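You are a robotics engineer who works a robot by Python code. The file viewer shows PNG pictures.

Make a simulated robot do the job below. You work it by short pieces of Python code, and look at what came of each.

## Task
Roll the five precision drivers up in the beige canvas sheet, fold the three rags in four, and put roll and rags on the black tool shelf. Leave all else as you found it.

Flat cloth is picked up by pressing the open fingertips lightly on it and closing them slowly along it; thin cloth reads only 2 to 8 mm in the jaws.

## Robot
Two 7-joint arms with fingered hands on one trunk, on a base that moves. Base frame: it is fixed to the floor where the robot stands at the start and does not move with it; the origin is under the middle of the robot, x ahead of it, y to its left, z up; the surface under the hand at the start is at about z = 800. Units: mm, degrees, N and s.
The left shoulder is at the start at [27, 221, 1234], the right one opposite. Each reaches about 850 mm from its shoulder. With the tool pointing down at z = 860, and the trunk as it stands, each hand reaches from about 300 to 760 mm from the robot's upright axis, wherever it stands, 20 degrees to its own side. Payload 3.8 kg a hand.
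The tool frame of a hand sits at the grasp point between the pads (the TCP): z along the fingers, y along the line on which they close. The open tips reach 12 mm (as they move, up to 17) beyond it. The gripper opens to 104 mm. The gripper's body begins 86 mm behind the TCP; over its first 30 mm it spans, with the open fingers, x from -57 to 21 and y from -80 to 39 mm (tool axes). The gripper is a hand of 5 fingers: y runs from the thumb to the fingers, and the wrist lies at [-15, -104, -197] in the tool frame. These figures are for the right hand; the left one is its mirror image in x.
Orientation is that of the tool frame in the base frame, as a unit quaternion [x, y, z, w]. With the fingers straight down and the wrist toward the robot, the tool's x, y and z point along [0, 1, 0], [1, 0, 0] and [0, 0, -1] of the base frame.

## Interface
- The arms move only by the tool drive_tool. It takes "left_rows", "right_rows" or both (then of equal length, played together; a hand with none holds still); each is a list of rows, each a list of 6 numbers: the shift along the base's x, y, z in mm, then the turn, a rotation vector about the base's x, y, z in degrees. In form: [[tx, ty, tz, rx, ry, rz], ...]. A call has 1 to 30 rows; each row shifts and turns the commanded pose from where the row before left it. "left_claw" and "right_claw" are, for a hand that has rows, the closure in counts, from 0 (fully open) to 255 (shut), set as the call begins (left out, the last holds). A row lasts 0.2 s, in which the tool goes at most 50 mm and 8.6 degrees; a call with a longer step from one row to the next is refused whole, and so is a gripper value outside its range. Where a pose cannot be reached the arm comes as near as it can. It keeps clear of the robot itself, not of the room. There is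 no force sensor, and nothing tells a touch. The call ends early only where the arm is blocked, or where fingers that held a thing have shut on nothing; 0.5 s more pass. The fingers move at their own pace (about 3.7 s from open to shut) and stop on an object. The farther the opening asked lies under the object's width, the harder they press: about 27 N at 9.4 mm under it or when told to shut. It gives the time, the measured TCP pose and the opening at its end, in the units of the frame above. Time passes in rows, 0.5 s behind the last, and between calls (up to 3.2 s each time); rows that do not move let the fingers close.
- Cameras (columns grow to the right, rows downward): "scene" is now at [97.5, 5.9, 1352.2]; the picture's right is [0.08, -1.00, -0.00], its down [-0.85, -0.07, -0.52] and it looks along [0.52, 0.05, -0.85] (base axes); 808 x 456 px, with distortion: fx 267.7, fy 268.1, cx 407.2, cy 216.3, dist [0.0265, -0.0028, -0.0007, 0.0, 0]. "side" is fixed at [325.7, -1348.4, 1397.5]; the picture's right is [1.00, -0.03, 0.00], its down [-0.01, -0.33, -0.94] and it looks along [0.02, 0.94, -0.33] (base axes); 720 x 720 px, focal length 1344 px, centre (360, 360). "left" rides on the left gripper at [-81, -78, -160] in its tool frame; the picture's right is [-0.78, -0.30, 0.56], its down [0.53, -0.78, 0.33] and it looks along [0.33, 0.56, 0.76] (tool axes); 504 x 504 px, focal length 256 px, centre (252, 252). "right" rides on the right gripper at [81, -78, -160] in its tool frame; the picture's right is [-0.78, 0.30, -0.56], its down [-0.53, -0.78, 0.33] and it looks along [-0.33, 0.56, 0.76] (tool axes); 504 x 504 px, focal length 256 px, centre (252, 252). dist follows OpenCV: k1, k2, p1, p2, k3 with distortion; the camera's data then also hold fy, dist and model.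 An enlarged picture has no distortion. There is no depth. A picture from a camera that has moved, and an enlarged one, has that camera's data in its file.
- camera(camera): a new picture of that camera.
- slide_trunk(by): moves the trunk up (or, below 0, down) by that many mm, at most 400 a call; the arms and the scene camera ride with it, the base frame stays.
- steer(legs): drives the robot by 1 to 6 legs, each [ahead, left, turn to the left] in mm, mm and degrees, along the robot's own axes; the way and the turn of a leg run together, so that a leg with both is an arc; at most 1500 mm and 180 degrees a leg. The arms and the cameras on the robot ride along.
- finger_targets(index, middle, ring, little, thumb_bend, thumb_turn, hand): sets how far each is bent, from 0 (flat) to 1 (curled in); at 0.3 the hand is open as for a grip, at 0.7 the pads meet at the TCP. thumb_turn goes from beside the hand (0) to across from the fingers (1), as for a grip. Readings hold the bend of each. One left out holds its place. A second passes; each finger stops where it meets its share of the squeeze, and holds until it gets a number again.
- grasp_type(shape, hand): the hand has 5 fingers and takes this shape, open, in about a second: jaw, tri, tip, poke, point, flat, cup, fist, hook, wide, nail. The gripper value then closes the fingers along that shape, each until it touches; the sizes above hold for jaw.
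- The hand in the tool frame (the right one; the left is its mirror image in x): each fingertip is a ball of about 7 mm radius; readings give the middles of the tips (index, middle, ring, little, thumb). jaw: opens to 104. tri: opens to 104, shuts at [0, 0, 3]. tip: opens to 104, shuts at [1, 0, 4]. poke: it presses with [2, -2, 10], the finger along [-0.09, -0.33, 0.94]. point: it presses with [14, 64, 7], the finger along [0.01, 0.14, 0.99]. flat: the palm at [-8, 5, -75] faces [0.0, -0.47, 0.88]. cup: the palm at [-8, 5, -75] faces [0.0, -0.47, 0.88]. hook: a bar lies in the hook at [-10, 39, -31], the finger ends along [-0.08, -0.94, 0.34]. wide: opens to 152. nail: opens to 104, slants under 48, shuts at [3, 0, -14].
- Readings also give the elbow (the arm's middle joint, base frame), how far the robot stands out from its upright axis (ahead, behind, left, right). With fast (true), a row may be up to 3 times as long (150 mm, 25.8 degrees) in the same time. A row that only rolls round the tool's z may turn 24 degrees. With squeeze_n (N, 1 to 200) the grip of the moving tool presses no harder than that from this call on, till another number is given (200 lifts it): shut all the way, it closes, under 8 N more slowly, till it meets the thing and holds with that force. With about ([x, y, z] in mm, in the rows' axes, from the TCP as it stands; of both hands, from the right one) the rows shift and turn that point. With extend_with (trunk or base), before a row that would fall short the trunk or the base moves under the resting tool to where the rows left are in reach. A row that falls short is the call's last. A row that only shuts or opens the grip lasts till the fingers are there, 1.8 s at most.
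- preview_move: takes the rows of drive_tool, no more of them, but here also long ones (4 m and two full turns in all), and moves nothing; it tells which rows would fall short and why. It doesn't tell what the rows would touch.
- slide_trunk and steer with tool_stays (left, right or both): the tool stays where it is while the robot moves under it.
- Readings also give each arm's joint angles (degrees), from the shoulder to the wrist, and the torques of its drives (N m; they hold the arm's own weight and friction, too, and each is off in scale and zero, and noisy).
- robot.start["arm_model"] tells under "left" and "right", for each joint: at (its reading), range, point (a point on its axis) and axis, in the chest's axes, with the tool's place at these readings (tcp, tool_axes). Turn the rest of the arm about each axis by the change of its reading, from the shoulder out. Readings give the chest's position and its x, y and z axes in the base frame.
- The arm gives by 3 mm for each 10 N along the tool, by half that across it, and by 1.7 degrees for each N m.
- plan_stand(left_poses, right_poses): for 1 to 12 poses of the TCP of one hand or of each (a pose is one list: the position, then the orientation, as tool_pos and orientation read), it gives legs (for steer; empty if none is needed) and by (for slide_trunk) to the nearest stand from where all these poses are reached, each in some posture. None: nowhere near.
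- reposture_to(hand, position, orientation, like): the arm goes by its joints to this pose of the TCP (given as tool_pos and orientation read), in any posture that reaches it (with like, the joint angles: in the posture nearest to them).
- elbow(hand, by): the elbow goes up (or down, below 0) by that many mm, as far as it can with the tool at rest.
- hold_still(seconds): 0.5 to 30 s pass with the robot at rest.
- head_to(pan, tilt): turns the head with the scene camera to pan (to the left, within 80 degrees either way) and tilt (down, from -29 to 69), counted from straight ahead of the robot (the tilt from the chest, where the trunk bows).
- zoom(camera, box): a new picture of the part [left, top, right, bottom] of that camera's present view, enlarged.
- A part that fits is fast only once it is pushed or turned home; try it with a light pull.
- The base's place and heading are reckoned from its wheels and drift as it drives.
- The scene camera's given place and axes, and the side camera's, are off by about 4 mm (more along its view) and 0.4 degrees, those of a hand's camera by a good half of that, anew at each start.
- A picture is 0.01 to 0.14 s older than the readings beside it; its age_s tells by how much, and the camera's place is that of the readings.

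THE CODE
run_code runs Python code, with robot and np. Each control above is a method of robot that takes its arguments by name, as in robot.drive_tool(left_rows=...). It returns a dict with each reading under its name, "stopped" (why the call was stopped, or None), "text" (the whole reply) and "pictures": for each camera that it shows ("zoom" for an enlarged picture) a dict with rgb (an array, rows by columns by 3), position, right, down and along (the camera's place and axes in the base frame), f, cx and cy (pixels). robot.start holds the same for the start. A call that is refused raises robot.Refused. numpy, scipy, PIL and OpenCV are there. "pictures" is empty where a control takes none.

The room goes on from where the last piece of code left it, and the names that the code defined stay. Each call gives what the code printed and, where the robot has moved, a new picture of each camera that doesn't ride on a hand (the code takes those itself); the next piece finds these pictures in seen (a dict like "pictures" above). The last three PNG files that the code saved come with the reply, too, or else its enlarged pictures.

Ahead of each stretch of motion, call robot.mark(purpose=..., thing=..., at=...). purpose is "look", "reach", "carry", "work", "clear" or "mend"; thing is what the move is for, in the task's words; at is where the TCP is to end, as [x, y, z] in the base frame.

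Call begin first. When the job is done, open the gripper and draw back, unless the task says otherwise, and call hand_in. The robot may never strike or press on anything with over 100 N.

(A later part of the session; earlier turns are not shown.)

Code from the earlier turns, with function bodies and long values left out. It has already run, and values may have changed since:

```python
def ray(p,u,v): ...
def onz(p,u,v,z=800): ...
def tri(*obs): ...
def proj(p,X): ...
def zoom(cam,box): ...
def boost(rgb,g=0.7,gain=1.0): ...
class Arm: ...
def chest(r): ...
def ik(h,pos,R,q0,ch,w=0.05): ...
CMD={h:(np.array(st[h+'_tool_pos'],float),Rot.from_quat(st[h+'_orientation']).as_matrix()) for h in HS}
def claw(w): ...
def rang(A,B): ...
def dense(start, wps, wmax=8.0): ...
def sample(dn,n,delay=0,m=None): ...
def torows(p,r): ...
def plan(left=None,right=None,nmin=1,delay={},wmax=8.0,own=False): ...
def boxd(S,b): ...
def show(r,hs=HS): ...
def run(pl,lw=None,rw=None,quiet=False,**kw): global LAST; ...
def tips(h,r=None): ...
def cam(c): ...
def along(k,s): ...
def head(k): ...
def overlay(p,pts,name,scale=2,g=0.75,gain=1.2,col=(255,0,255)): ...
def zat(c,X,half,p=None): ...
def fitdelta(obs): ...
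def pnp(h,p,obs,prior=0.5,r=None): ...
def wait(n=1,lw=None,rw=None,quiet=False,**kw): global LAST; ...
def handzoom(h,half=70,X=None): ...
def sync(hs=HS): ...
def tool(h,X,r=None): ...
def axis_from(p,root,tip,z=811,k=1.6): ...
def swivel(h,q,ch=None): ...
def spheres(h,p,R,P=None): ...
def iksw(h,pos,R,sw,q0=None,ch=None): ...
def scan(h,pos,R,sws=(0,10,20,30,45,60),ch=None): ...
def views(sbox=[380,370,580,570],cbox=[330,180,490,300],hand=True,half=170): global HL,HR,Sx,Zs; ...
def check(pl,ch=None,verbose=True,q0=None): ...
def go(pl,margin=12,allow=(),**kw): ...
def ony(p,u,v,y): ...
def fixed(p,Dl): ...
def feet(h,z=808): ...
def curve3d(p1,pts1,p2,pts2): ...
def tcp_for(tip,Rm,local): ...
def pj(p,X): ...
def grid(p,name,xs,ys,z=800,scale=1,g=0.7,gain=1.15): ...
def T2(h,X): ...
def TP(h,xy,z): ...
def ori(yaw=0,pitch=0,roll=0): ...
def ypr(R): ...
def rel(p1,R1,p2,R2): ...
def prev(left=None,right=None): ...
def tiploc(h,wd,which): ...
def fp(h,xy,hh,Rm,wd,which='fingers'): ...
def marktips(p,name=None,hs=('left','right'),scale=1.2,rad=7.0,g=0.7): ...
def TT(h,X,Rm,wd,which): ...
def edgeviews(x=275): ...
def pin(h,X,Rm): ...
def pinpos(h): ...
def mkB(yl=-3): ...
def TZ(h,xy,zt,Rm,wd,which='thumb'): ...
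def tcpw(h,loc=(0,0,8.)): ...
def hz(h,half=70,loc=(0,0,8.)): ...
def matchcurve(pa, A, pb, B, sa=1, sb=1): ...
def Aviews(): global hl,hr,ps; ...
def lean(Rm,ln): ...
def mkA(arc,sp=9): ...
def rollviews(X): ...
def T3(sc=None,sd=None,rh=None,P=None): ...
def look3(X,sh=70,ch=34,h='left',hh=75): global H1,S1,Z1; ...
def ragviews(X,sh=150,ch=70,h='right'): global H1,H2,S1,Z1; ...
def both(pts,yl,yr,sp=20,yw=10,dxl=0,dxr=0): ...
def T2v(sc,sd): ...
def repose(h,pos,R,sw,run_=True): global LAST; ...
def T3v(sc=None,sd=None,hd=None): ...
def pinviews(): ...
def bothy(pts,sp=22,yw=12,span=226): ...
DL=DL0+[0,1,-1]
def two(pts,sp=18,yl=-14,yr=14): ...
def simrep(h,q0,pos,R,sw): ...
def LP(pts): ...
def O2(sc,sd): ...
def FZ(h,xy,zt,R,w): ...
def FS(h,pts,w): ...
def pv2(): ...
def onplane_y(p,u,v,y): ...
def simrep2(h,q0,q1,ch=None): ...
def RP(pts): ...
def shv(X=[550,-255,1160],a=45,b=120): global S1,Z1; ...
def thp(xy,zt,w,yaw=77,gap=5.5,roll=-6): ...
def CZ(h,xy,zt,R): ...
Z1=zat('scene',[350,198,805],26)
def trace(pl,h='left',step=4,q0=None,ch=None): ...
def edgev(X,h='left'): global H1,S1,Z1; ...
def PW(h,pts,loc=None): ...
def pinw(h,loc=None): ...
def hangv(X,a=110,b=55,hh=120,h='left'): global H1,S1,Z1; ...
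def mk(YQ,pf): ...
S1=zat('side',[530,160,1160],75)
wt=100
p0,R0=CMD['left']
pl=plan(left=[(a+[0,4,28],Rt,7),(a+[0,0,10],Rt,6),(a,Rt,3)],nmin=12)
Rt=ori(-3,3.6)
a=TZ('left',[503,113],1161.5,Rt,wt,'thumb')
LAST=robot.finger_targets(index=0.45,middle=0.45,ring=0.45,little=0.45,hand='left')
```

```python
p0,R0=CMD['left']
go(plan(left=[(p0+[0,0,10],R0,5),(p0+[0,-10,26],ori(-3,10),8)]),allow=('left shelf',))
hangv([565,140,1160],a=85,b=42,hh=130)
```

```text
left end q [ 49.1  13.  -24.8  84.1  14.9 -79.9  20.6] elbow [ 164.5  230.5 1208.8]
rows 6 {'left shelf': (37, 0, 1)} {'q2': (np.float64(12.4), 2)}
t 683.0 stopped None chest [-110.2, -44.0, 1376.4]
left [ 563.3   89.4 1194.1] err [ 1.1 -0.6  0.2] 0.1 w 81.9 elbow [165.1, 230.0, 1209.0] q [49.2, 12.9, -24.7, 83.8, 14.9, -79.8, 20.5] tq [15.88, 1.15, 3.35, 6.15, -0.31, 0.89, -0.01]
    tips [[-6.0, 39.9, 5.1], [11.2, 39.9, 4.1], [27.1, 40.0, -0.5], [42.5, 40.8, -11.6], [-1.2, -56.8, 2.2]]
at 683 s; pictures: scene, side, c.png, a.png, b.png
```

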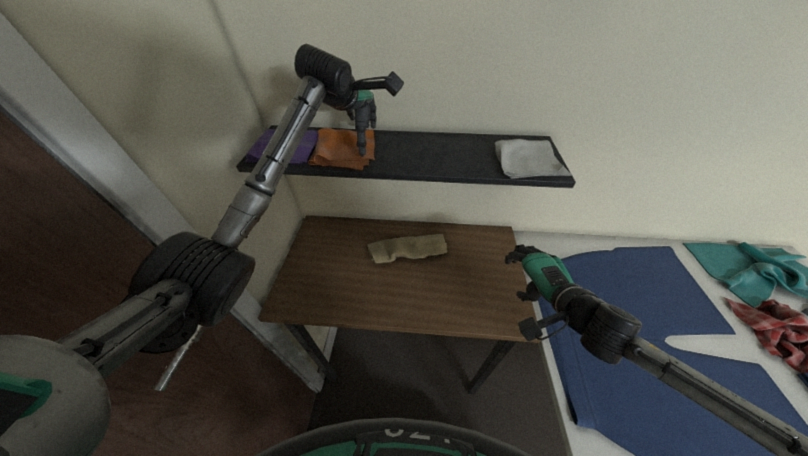

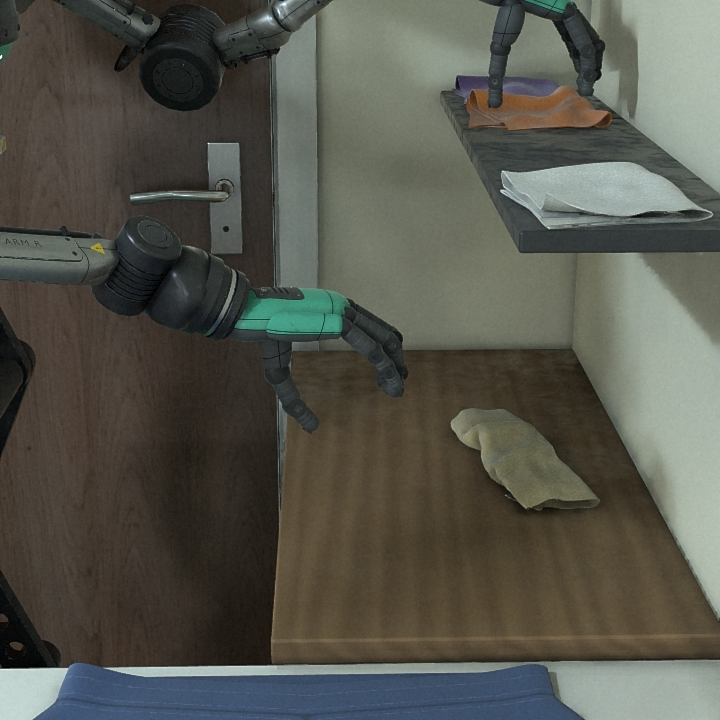

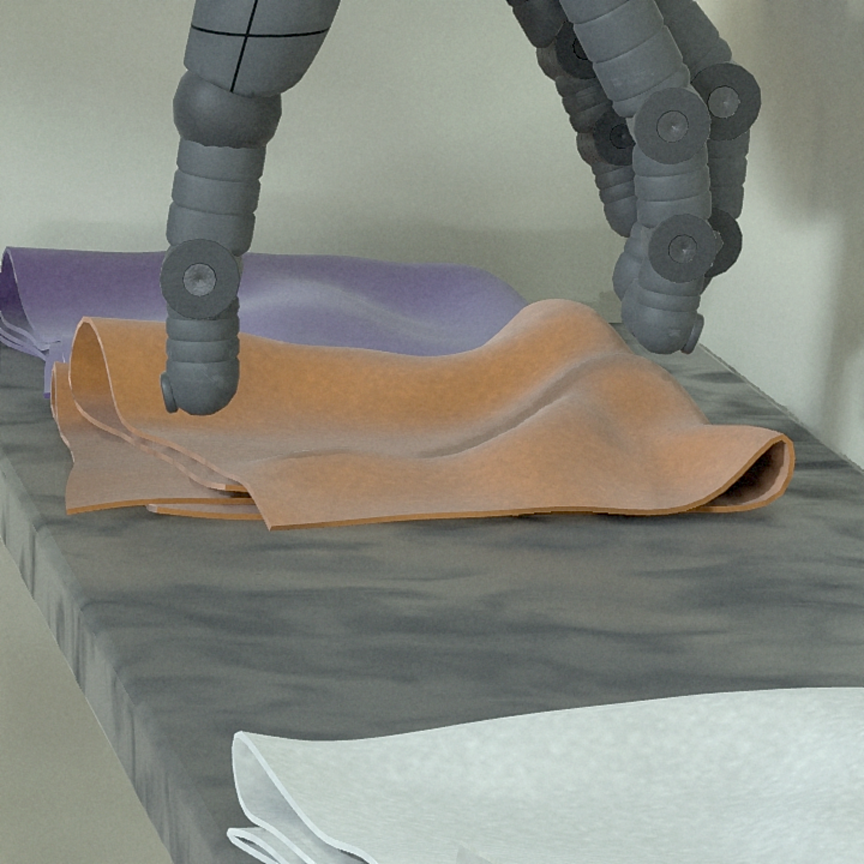

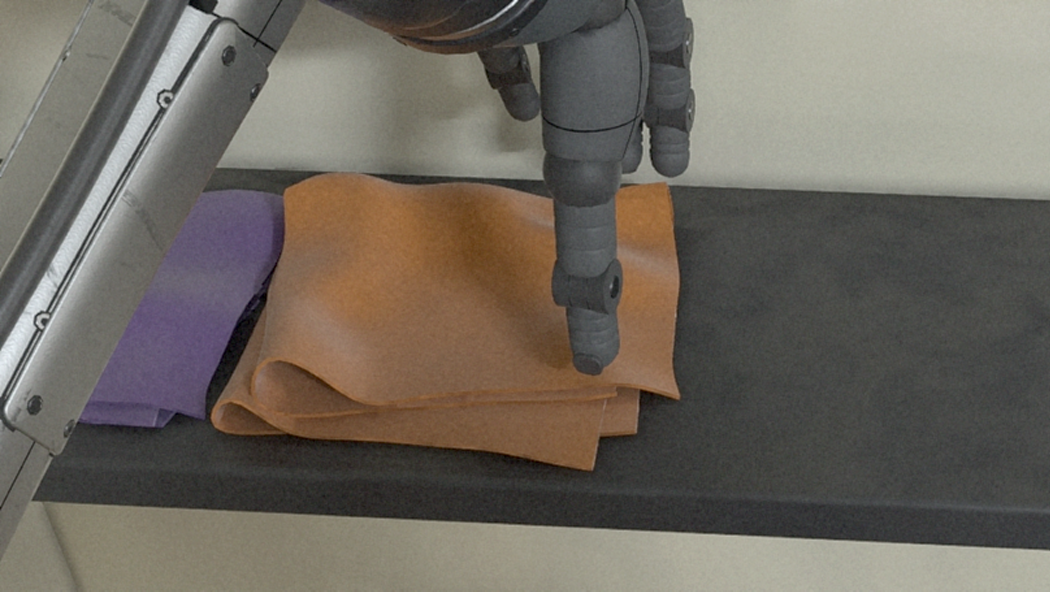

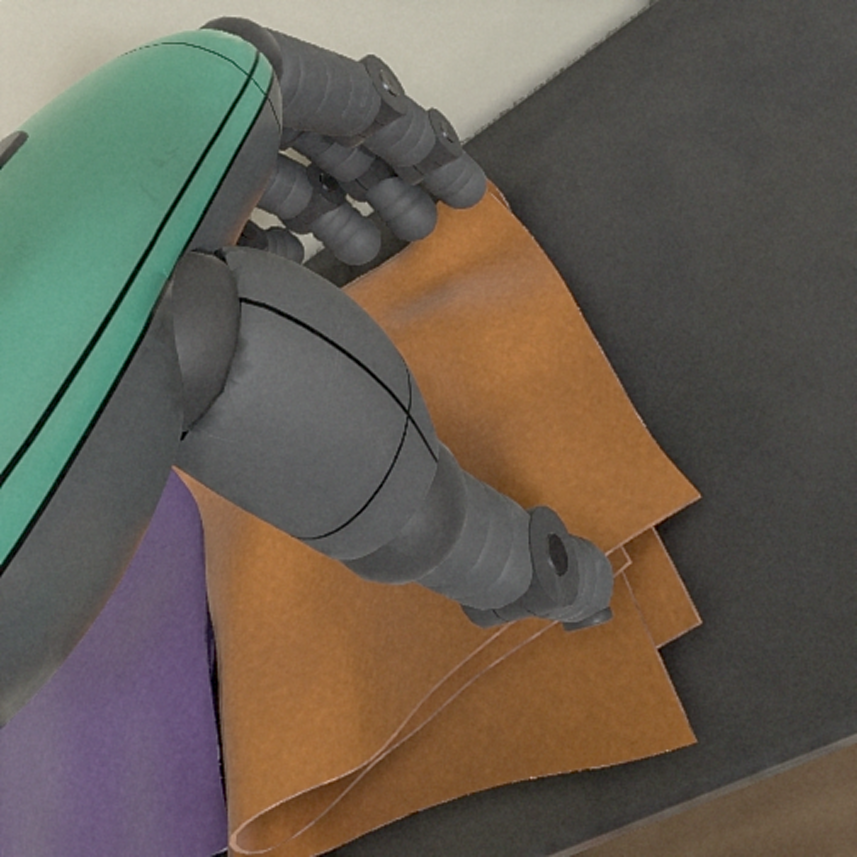

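```python
wt=47;Rt=ori(-14,5.4)
a=TZ('left',[491.5,113],1161.5,Rt,wt,'thumb')
pl=plan(left=[(a+[2,0,20],Rt,5),(a+[0,0,8],Rt,5),(a,Rt,3)],nmin=12)
go(pl,lw=wt,allow=('left shelf',))
print(tips('left'),LAST['left_bend'])
hangv([535,120,1160],a=60,b=42,hh=110)
```

```text
left end q [ 43.6  17.2 -22.6  90.3  25.4 -82.3  10.4] elbow [ 144.7  252.1 1191.1]
rows 14 {'left shelf': (34, 13, 14)} {'q2': (np.float64(13.0), 0)}
t 686.3 stopped None chest [-111.0, -44.1, 1376.3]
left [ 523.8   94.9 1169.7] err [ 0.5 -0.6  2.4] 0.5 w 47.2 elbow [147.0, 251.1, 1193.2] q [44.3, 16.8, -22.4, 89.6, 25.7, -82.8, 10.2] tq [12.95, 1.68, 3.04, 4.5, -0.03, 0.35, -0.07]
    tips [[-6.2, 29.7, 4.6], [10.2, 30.1, 4.4], [27.1, 32.0, 0.3], [43.1, 33.0, -12.1], [-0.7, -31.6, 2.8]]
[[ 551.4   81.6 1167.8]
 [ 555.7   97.4 1167.9]
 [ 561.3  113.5 1172.1]
 [ 565.1  129.1 1184.4]
 [ 493.3  101.7 1164.1]] [0.52, 0.52, 0.52, 0.52, 0.51, 1.0]
at 686 s; pictures: scene, side, c.png, a.png, b.png
```

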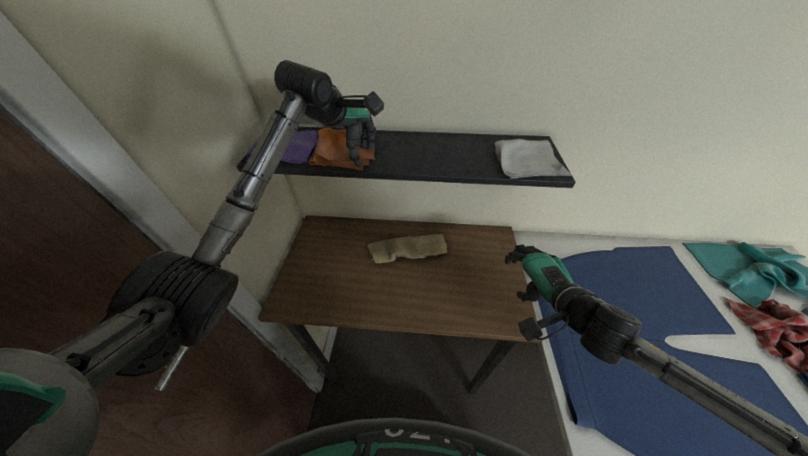

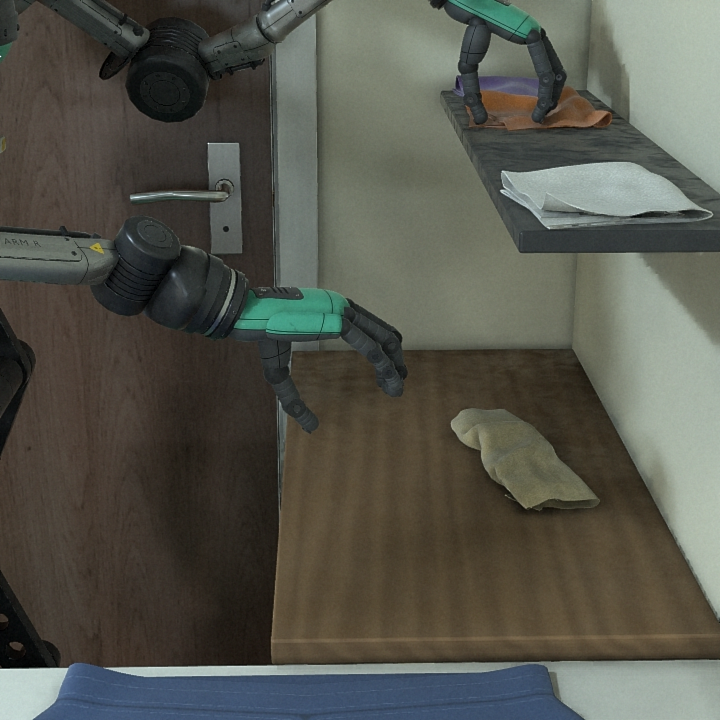

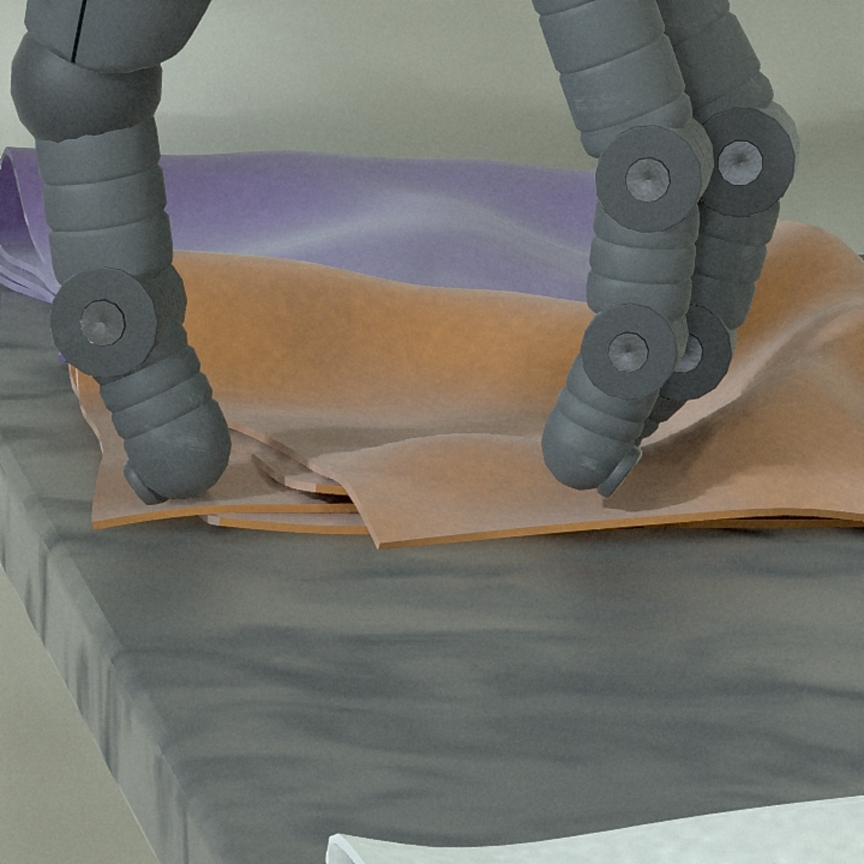

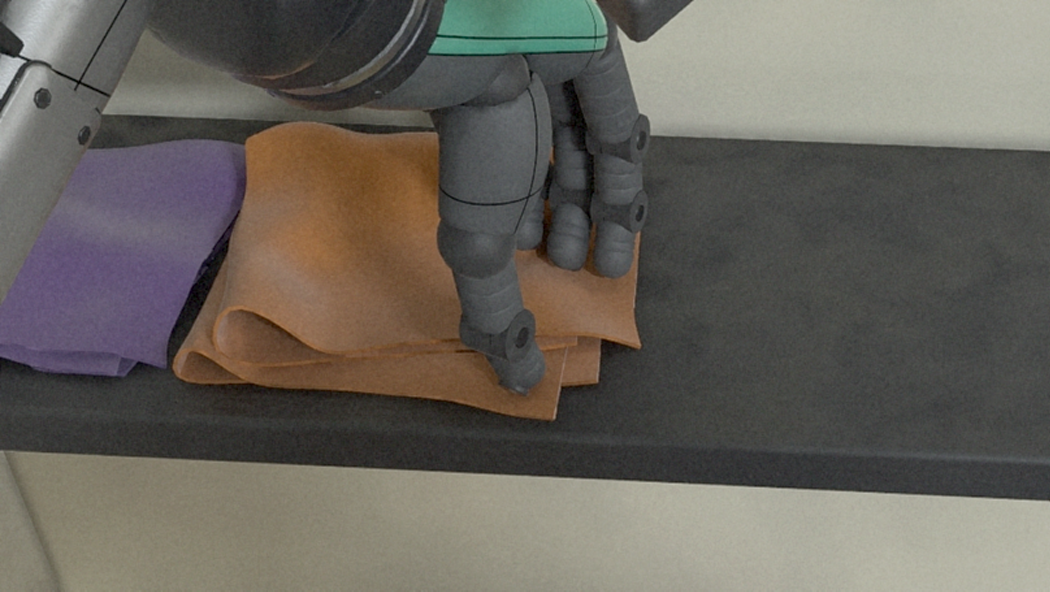

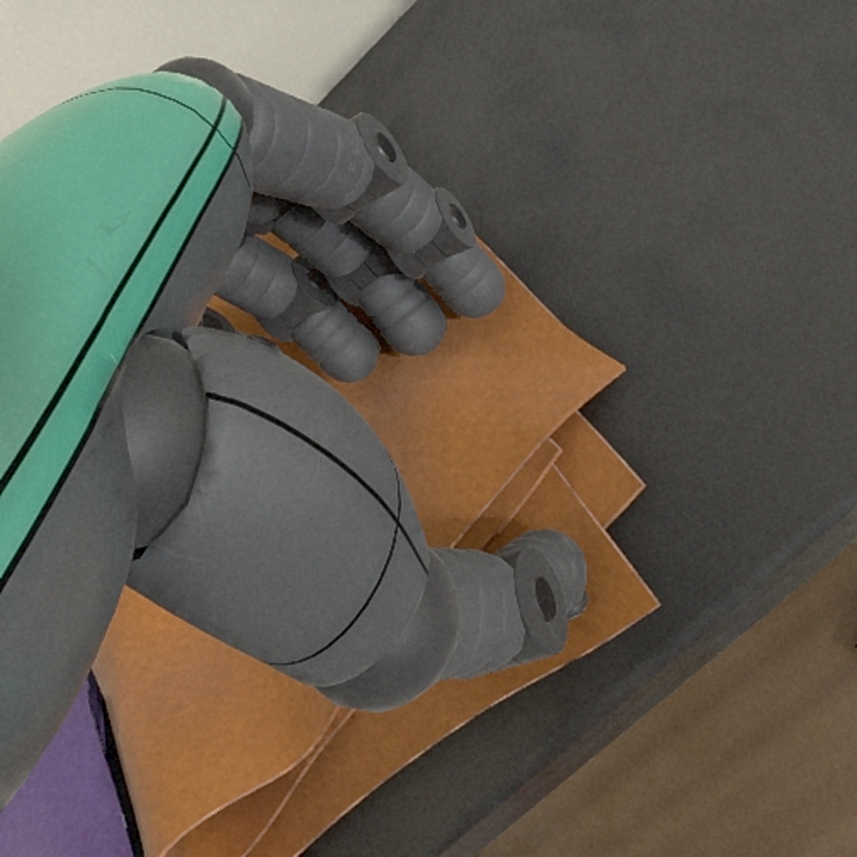

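```python
LAST=robot.finger_targets(index=0.67,middle=0.67,ring=0.67,little=0.6,hand='left')
print(tips('left'),LAST['left_bend'],LAST['left_tool_pos'])
hangv([535,120,1160],a=60,b=42,hh=110)
```

```text
[[ 533.2   86.6 1167.8]
 [ 537.   102.4 1167.2]
 [ 541.8  119.1 1171. ]
 [ 555.3  131.8 1184.2]
 [ 492.9  101.8 1164.7]] [0.67, 0.67, 0.67, 0.6, 0.54, 1.0] [523.4, 95.0, 1170.3]
at 688 s; pictures: scene, side, c.png, a.png, b.png
```

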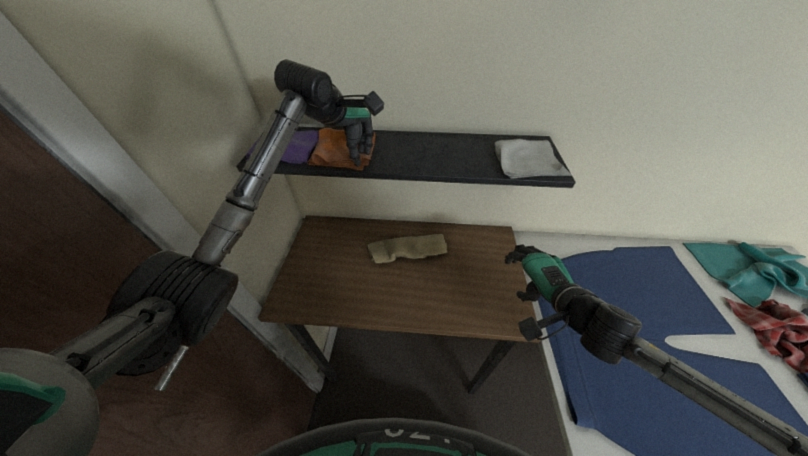

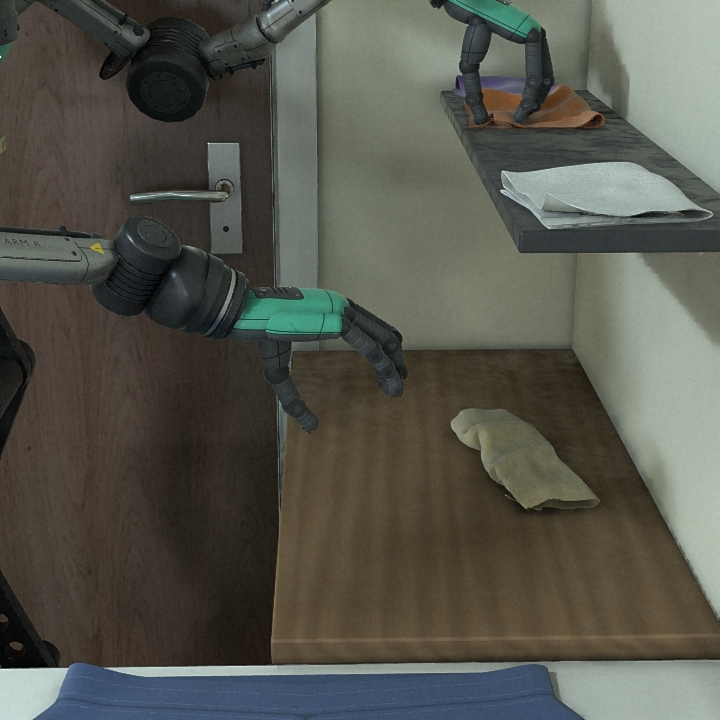

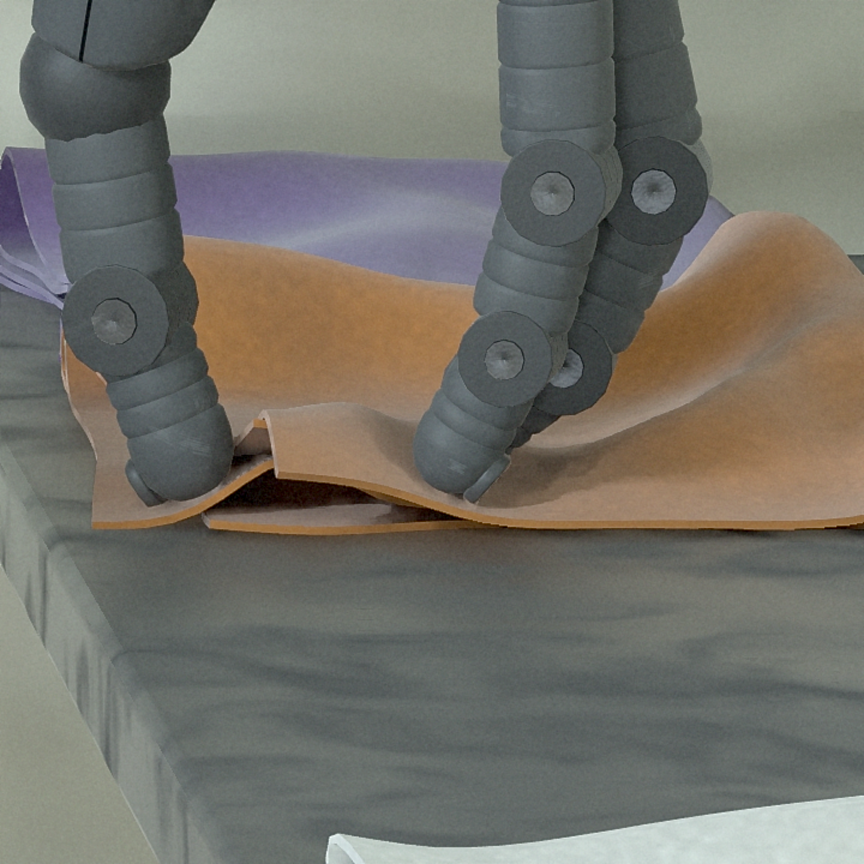

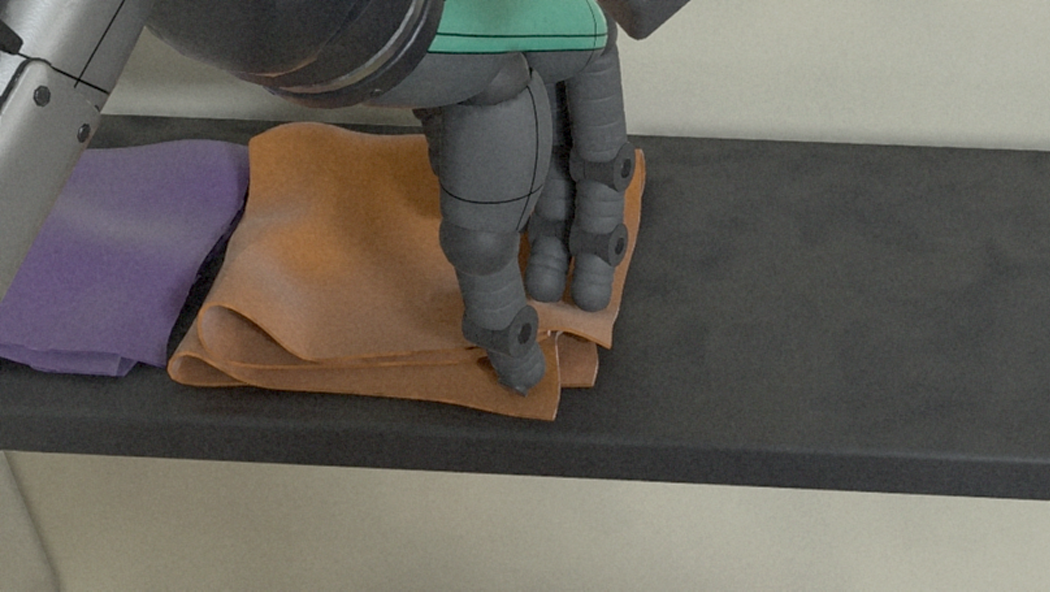

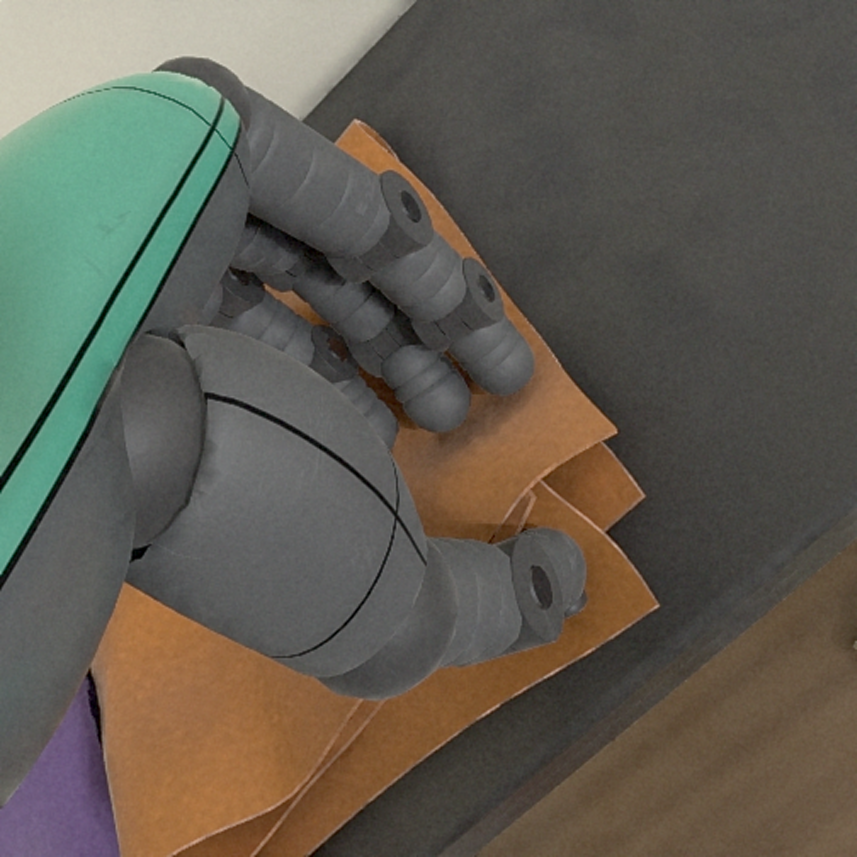

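```python
p0,R0=CMD['left']
go(plan(left=[(p0+[0,0,10],R0,5),(p0+[6,20,36],ori(-10,4),10)]),allow=('left shelf',))
hangv([555,150,1160],a=85,b=42,hh=120)
```

```text
left end q [ 48.9  17.1 -21.3  88.   25.  -87.6  12. ] elbow [ 160.   252.4 1211.9]
rows 7 {'left shelf': (36, 13, 1)} {'q2': (np.float64(16.7), 4)}
t 689.4 stopped None chest [-110.1, -43.9, 1376.2]
left [ 530.1  115.4 1203.6] err [ 0.8 -0.1  0.3] 0.4 w 27.3 elbow [160.9, 253.0, 1211.9] q [48.9, 17.1, -21.1, 88.1, 25.3, -87.6, 11.9] tq [15.34, 1.71, 3.78, 5.53, -0.11, 0.64, 0.02]
    tips [[-5.8, 11.3, 3.6], [10.5, 11.1, 4.0], [27.8, 12.1, 0.2], [43.3, 23.2, -12.1], [-0.3, -30.8, 3.7]]
at 689 s; pictures: scene, side, c.png, a.png, b.png
```

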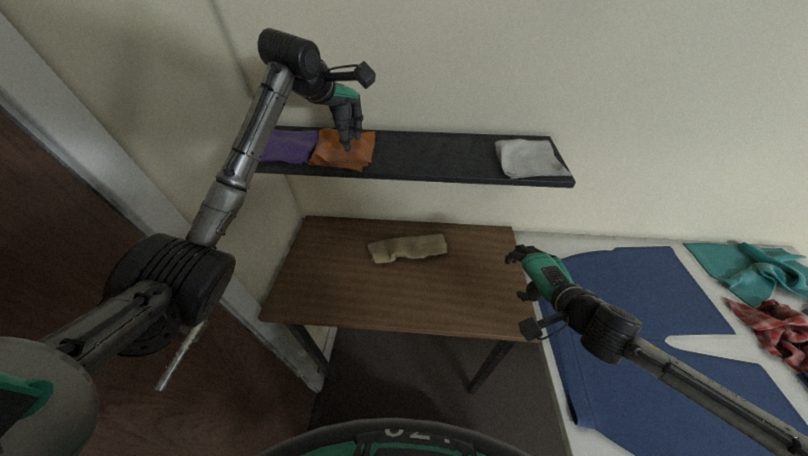

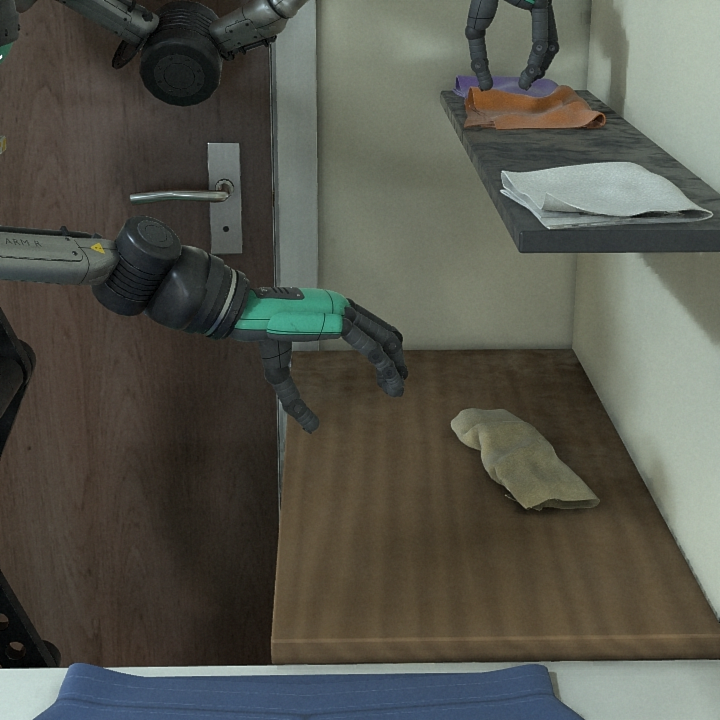

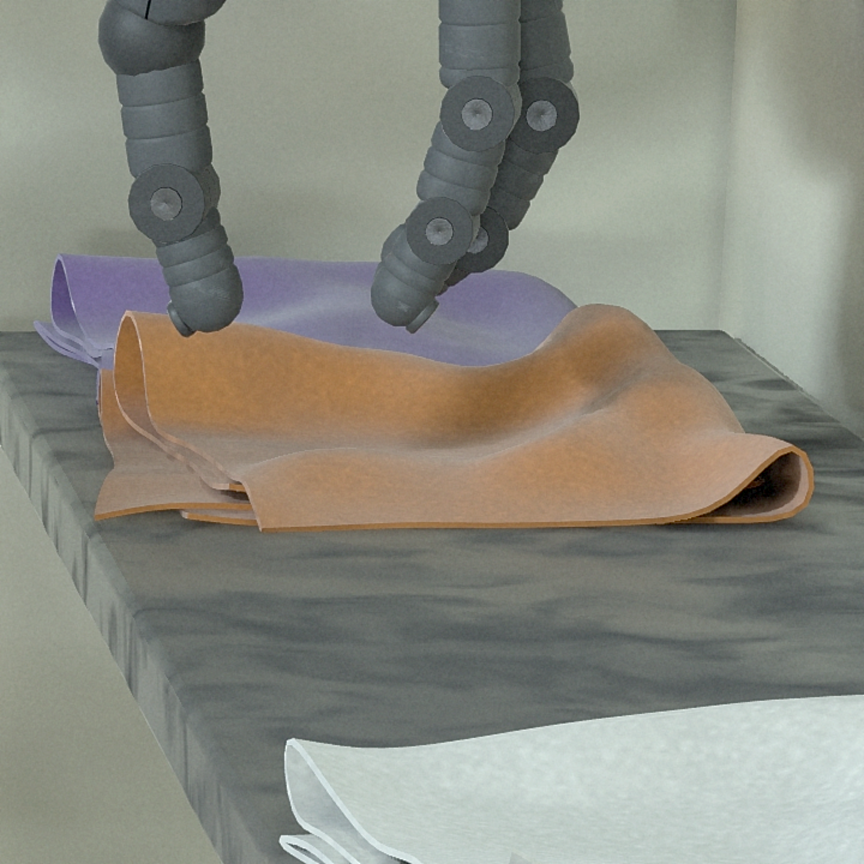

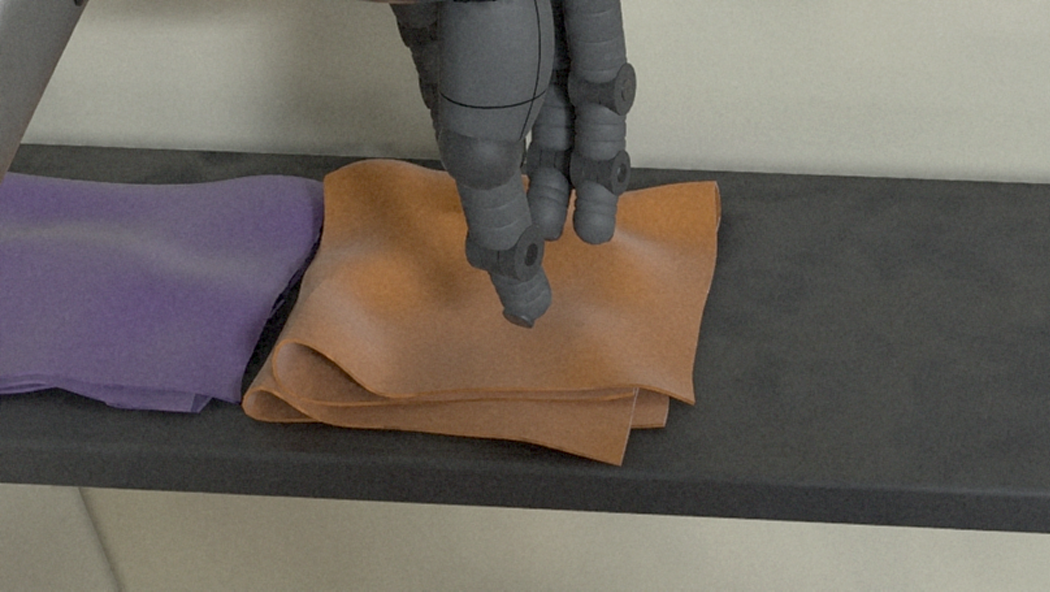

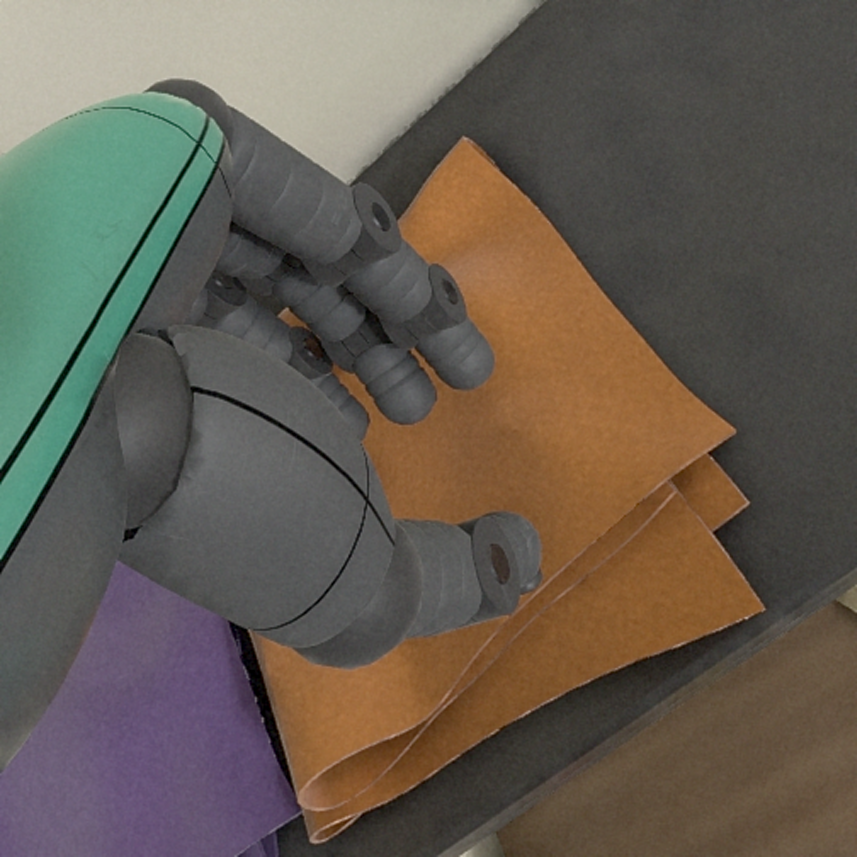

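```python
print('tube',tri((Z1,298/1.3,338/1.3),(S1,130/1.2,312/1.2)))
print('farL',tri((Z1,380/1.3,162/1.3),(S1,605/1.2,305/1.2)))
Rt=ori(0,1.0)
c1=CZ('left',[558,205],1165.5,Rt)
robot.mark(purpose='work',thing='orange rag: press the fold flat',at=[float(v) for v in c1])
pl=plan(left=[(c1+[-3,-10,42],Rt,12),(c1+[0,-2,22],Rt,8),(c1+[0,0,6],Rt,5),(c1,Rt,3)],nmin=13)
go(pl,lw=80,allow=('left shelf',))
print(tips('left'))
hangv([555,170,1160],a=85,b=42,hh=120)
```

```text
tube (array([ 494. ,  203.9, 1179. ]), [0.3, 0.3])
farL (array([ 602.6,  209. , 1179.9]), [0.7, 0.7])
left end q [ 50.2  20.2 -18.7  77.   22.9 -83.3  12.5] elbow [ 161.2  268.8 1220.5]
rows 16 {'left shelf': (34, 0, 16)} {'q2': (np.float64(17.2), 0)}
t 692.9 stopped None chest [-110.3, -44.1, 1376.2]
left [ 560.5  194.7 1169.6] err [ 1.1 -0.3  0.7] 0.3 w 79.2 elbow [162.0, 267.1, 1222.0] q [50.6, 19.9, -18.5, 76.4, 22.7, -83.4, 12.5] tq [16.29, 2.03, 2.83, 5.19, -0.14, 0.6, -0.07]
    tips [[-6.3, 46.8, 3.8], [12.0, 46.6, 4.4], [28.2, 48.6, -0.5], [42.4, 47.9, -13.8], [-0.3, -47.7, 2.9]]
[[ 607.4  188.5 1166.5]
 [ 607.1  206.8 1165.8]
 [ 609.   223.  1170.7]
 [ 608.1  237.3 1184. ]
 [ 512.8  194.3 1166. ]]
at 693 s; pictures: scene, side, c.png, a.png, b.png
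```

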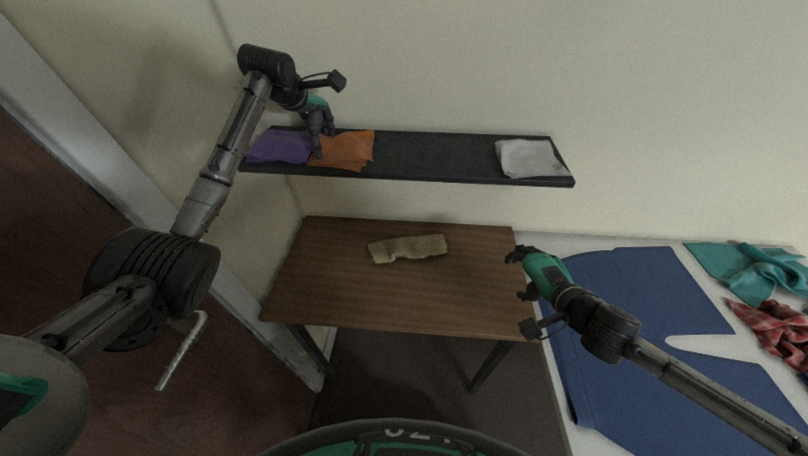

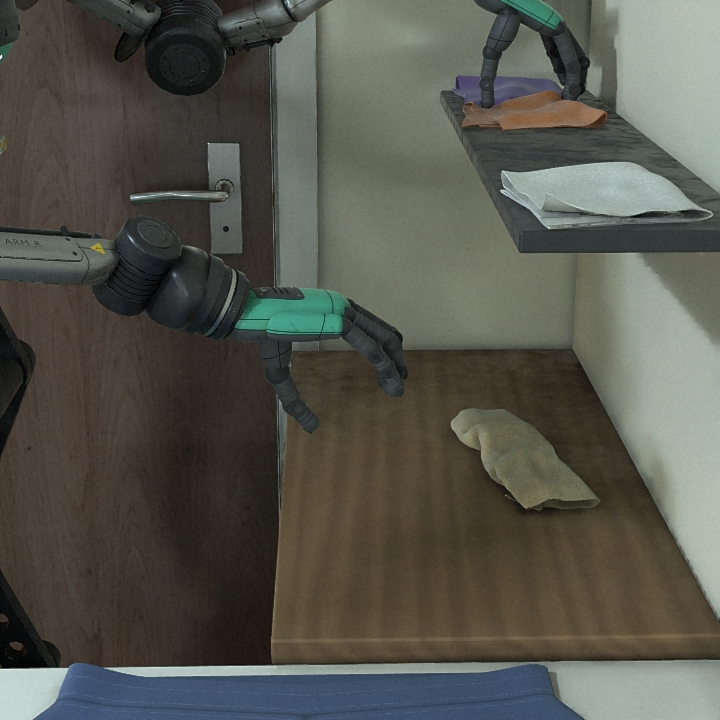

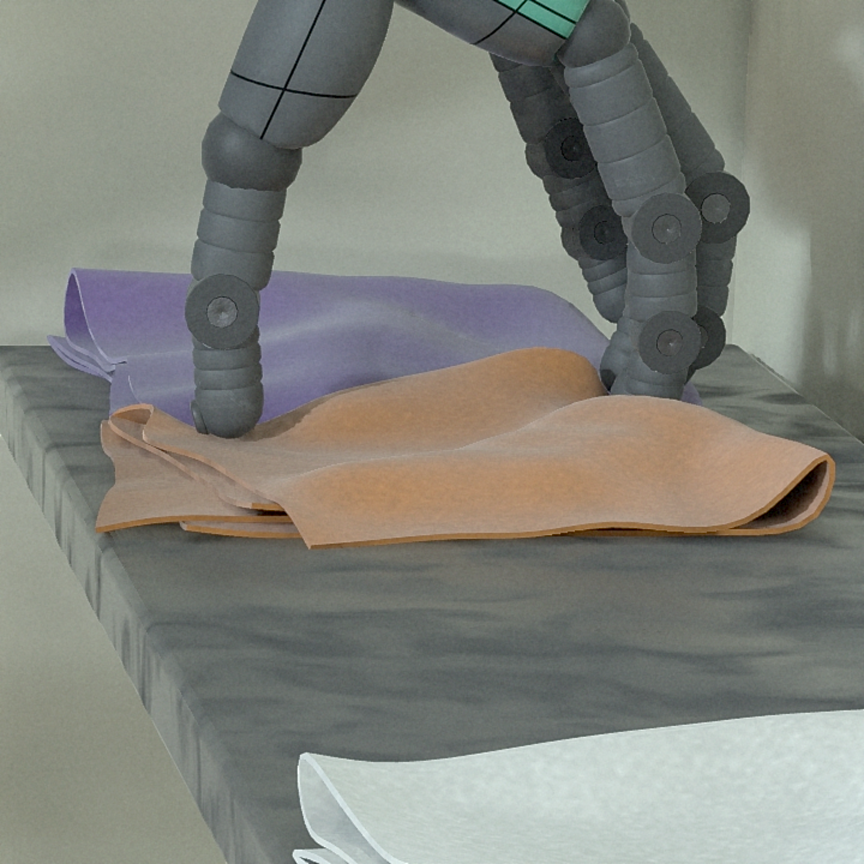

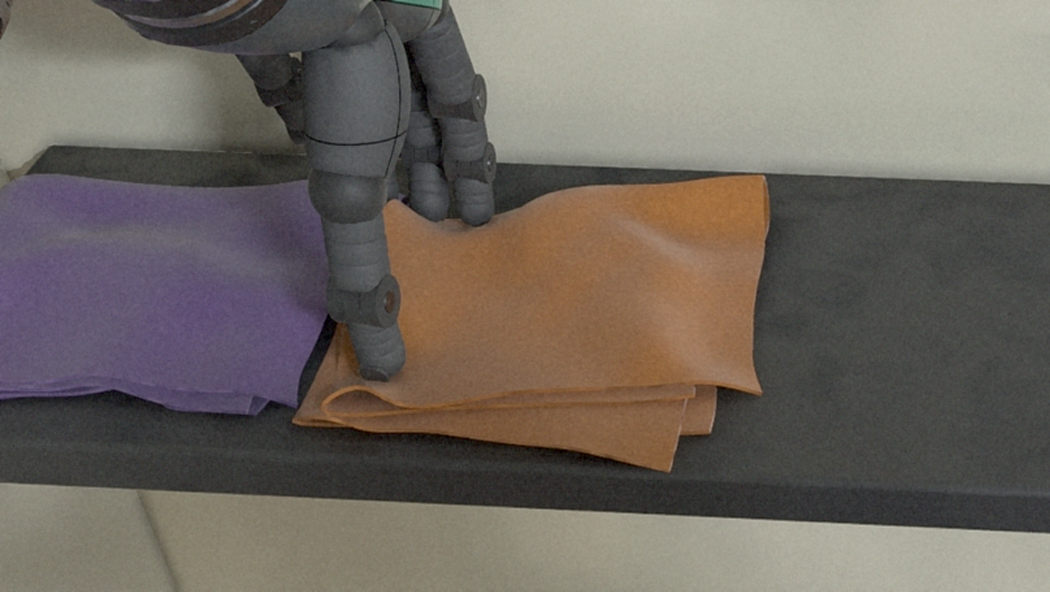

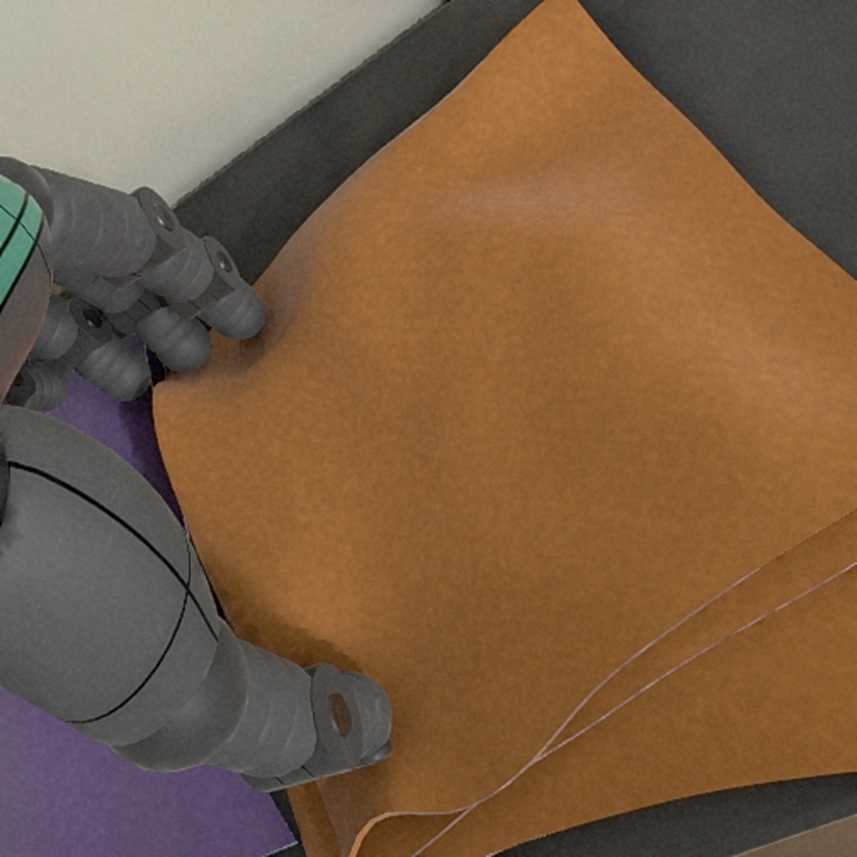

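```python
p0,R0=CMD['left']
pl=plan(left=[(p0+[0,0,-1.8],R0,1.5),(p0+[11,-1,-1.8],ori(2,1.0),3),(p0+[11,-1,10],ori(2,1.0),5),(p0+[0,-25,36],ori(-4,1),12),(p0+[-30,-80,40],ori(-14,1,0),18)])
go(pl,allow=('left shelf',))
hangv([545,140,1160],a=75,b=42,hh=120)
```

```text
left end q [ 51.9  16.4 -20.9  84.4  28.4 -90.    7.4] elbow [ 169.7  249.2 1223.4]
rows 15 {'left shelf': (33, 0, 5), 'left back': (37, 3, 6)} {'q2': (np.float64(16.4), 15)}
t 696.2 stopped None chest [-110.2, -44.1, 1376.2]
left [ 529.9  114.4 1208.8] err [ 0.5 -0.6 -0.1] 0.1 w 78.1 elbow [170.2, 248.0, 1223.1] q [51.8, 16.2, -20.7, 84.3, 28.2, -90.0, 7.2] tq [16.49, 0.82, 3.67, 5.34, -0.03, 0.69, 0.01]
    tips [[-6.3, 46.8, 3.8], [12.0, 46.6, 4.4], [28.2, 48.6, -0.5], [42.4, 47.9, -13.8], [-0.3, -47.7, 2.9]]
at 696 s; pictures: scene, side, c.png, a.png, b.png
```

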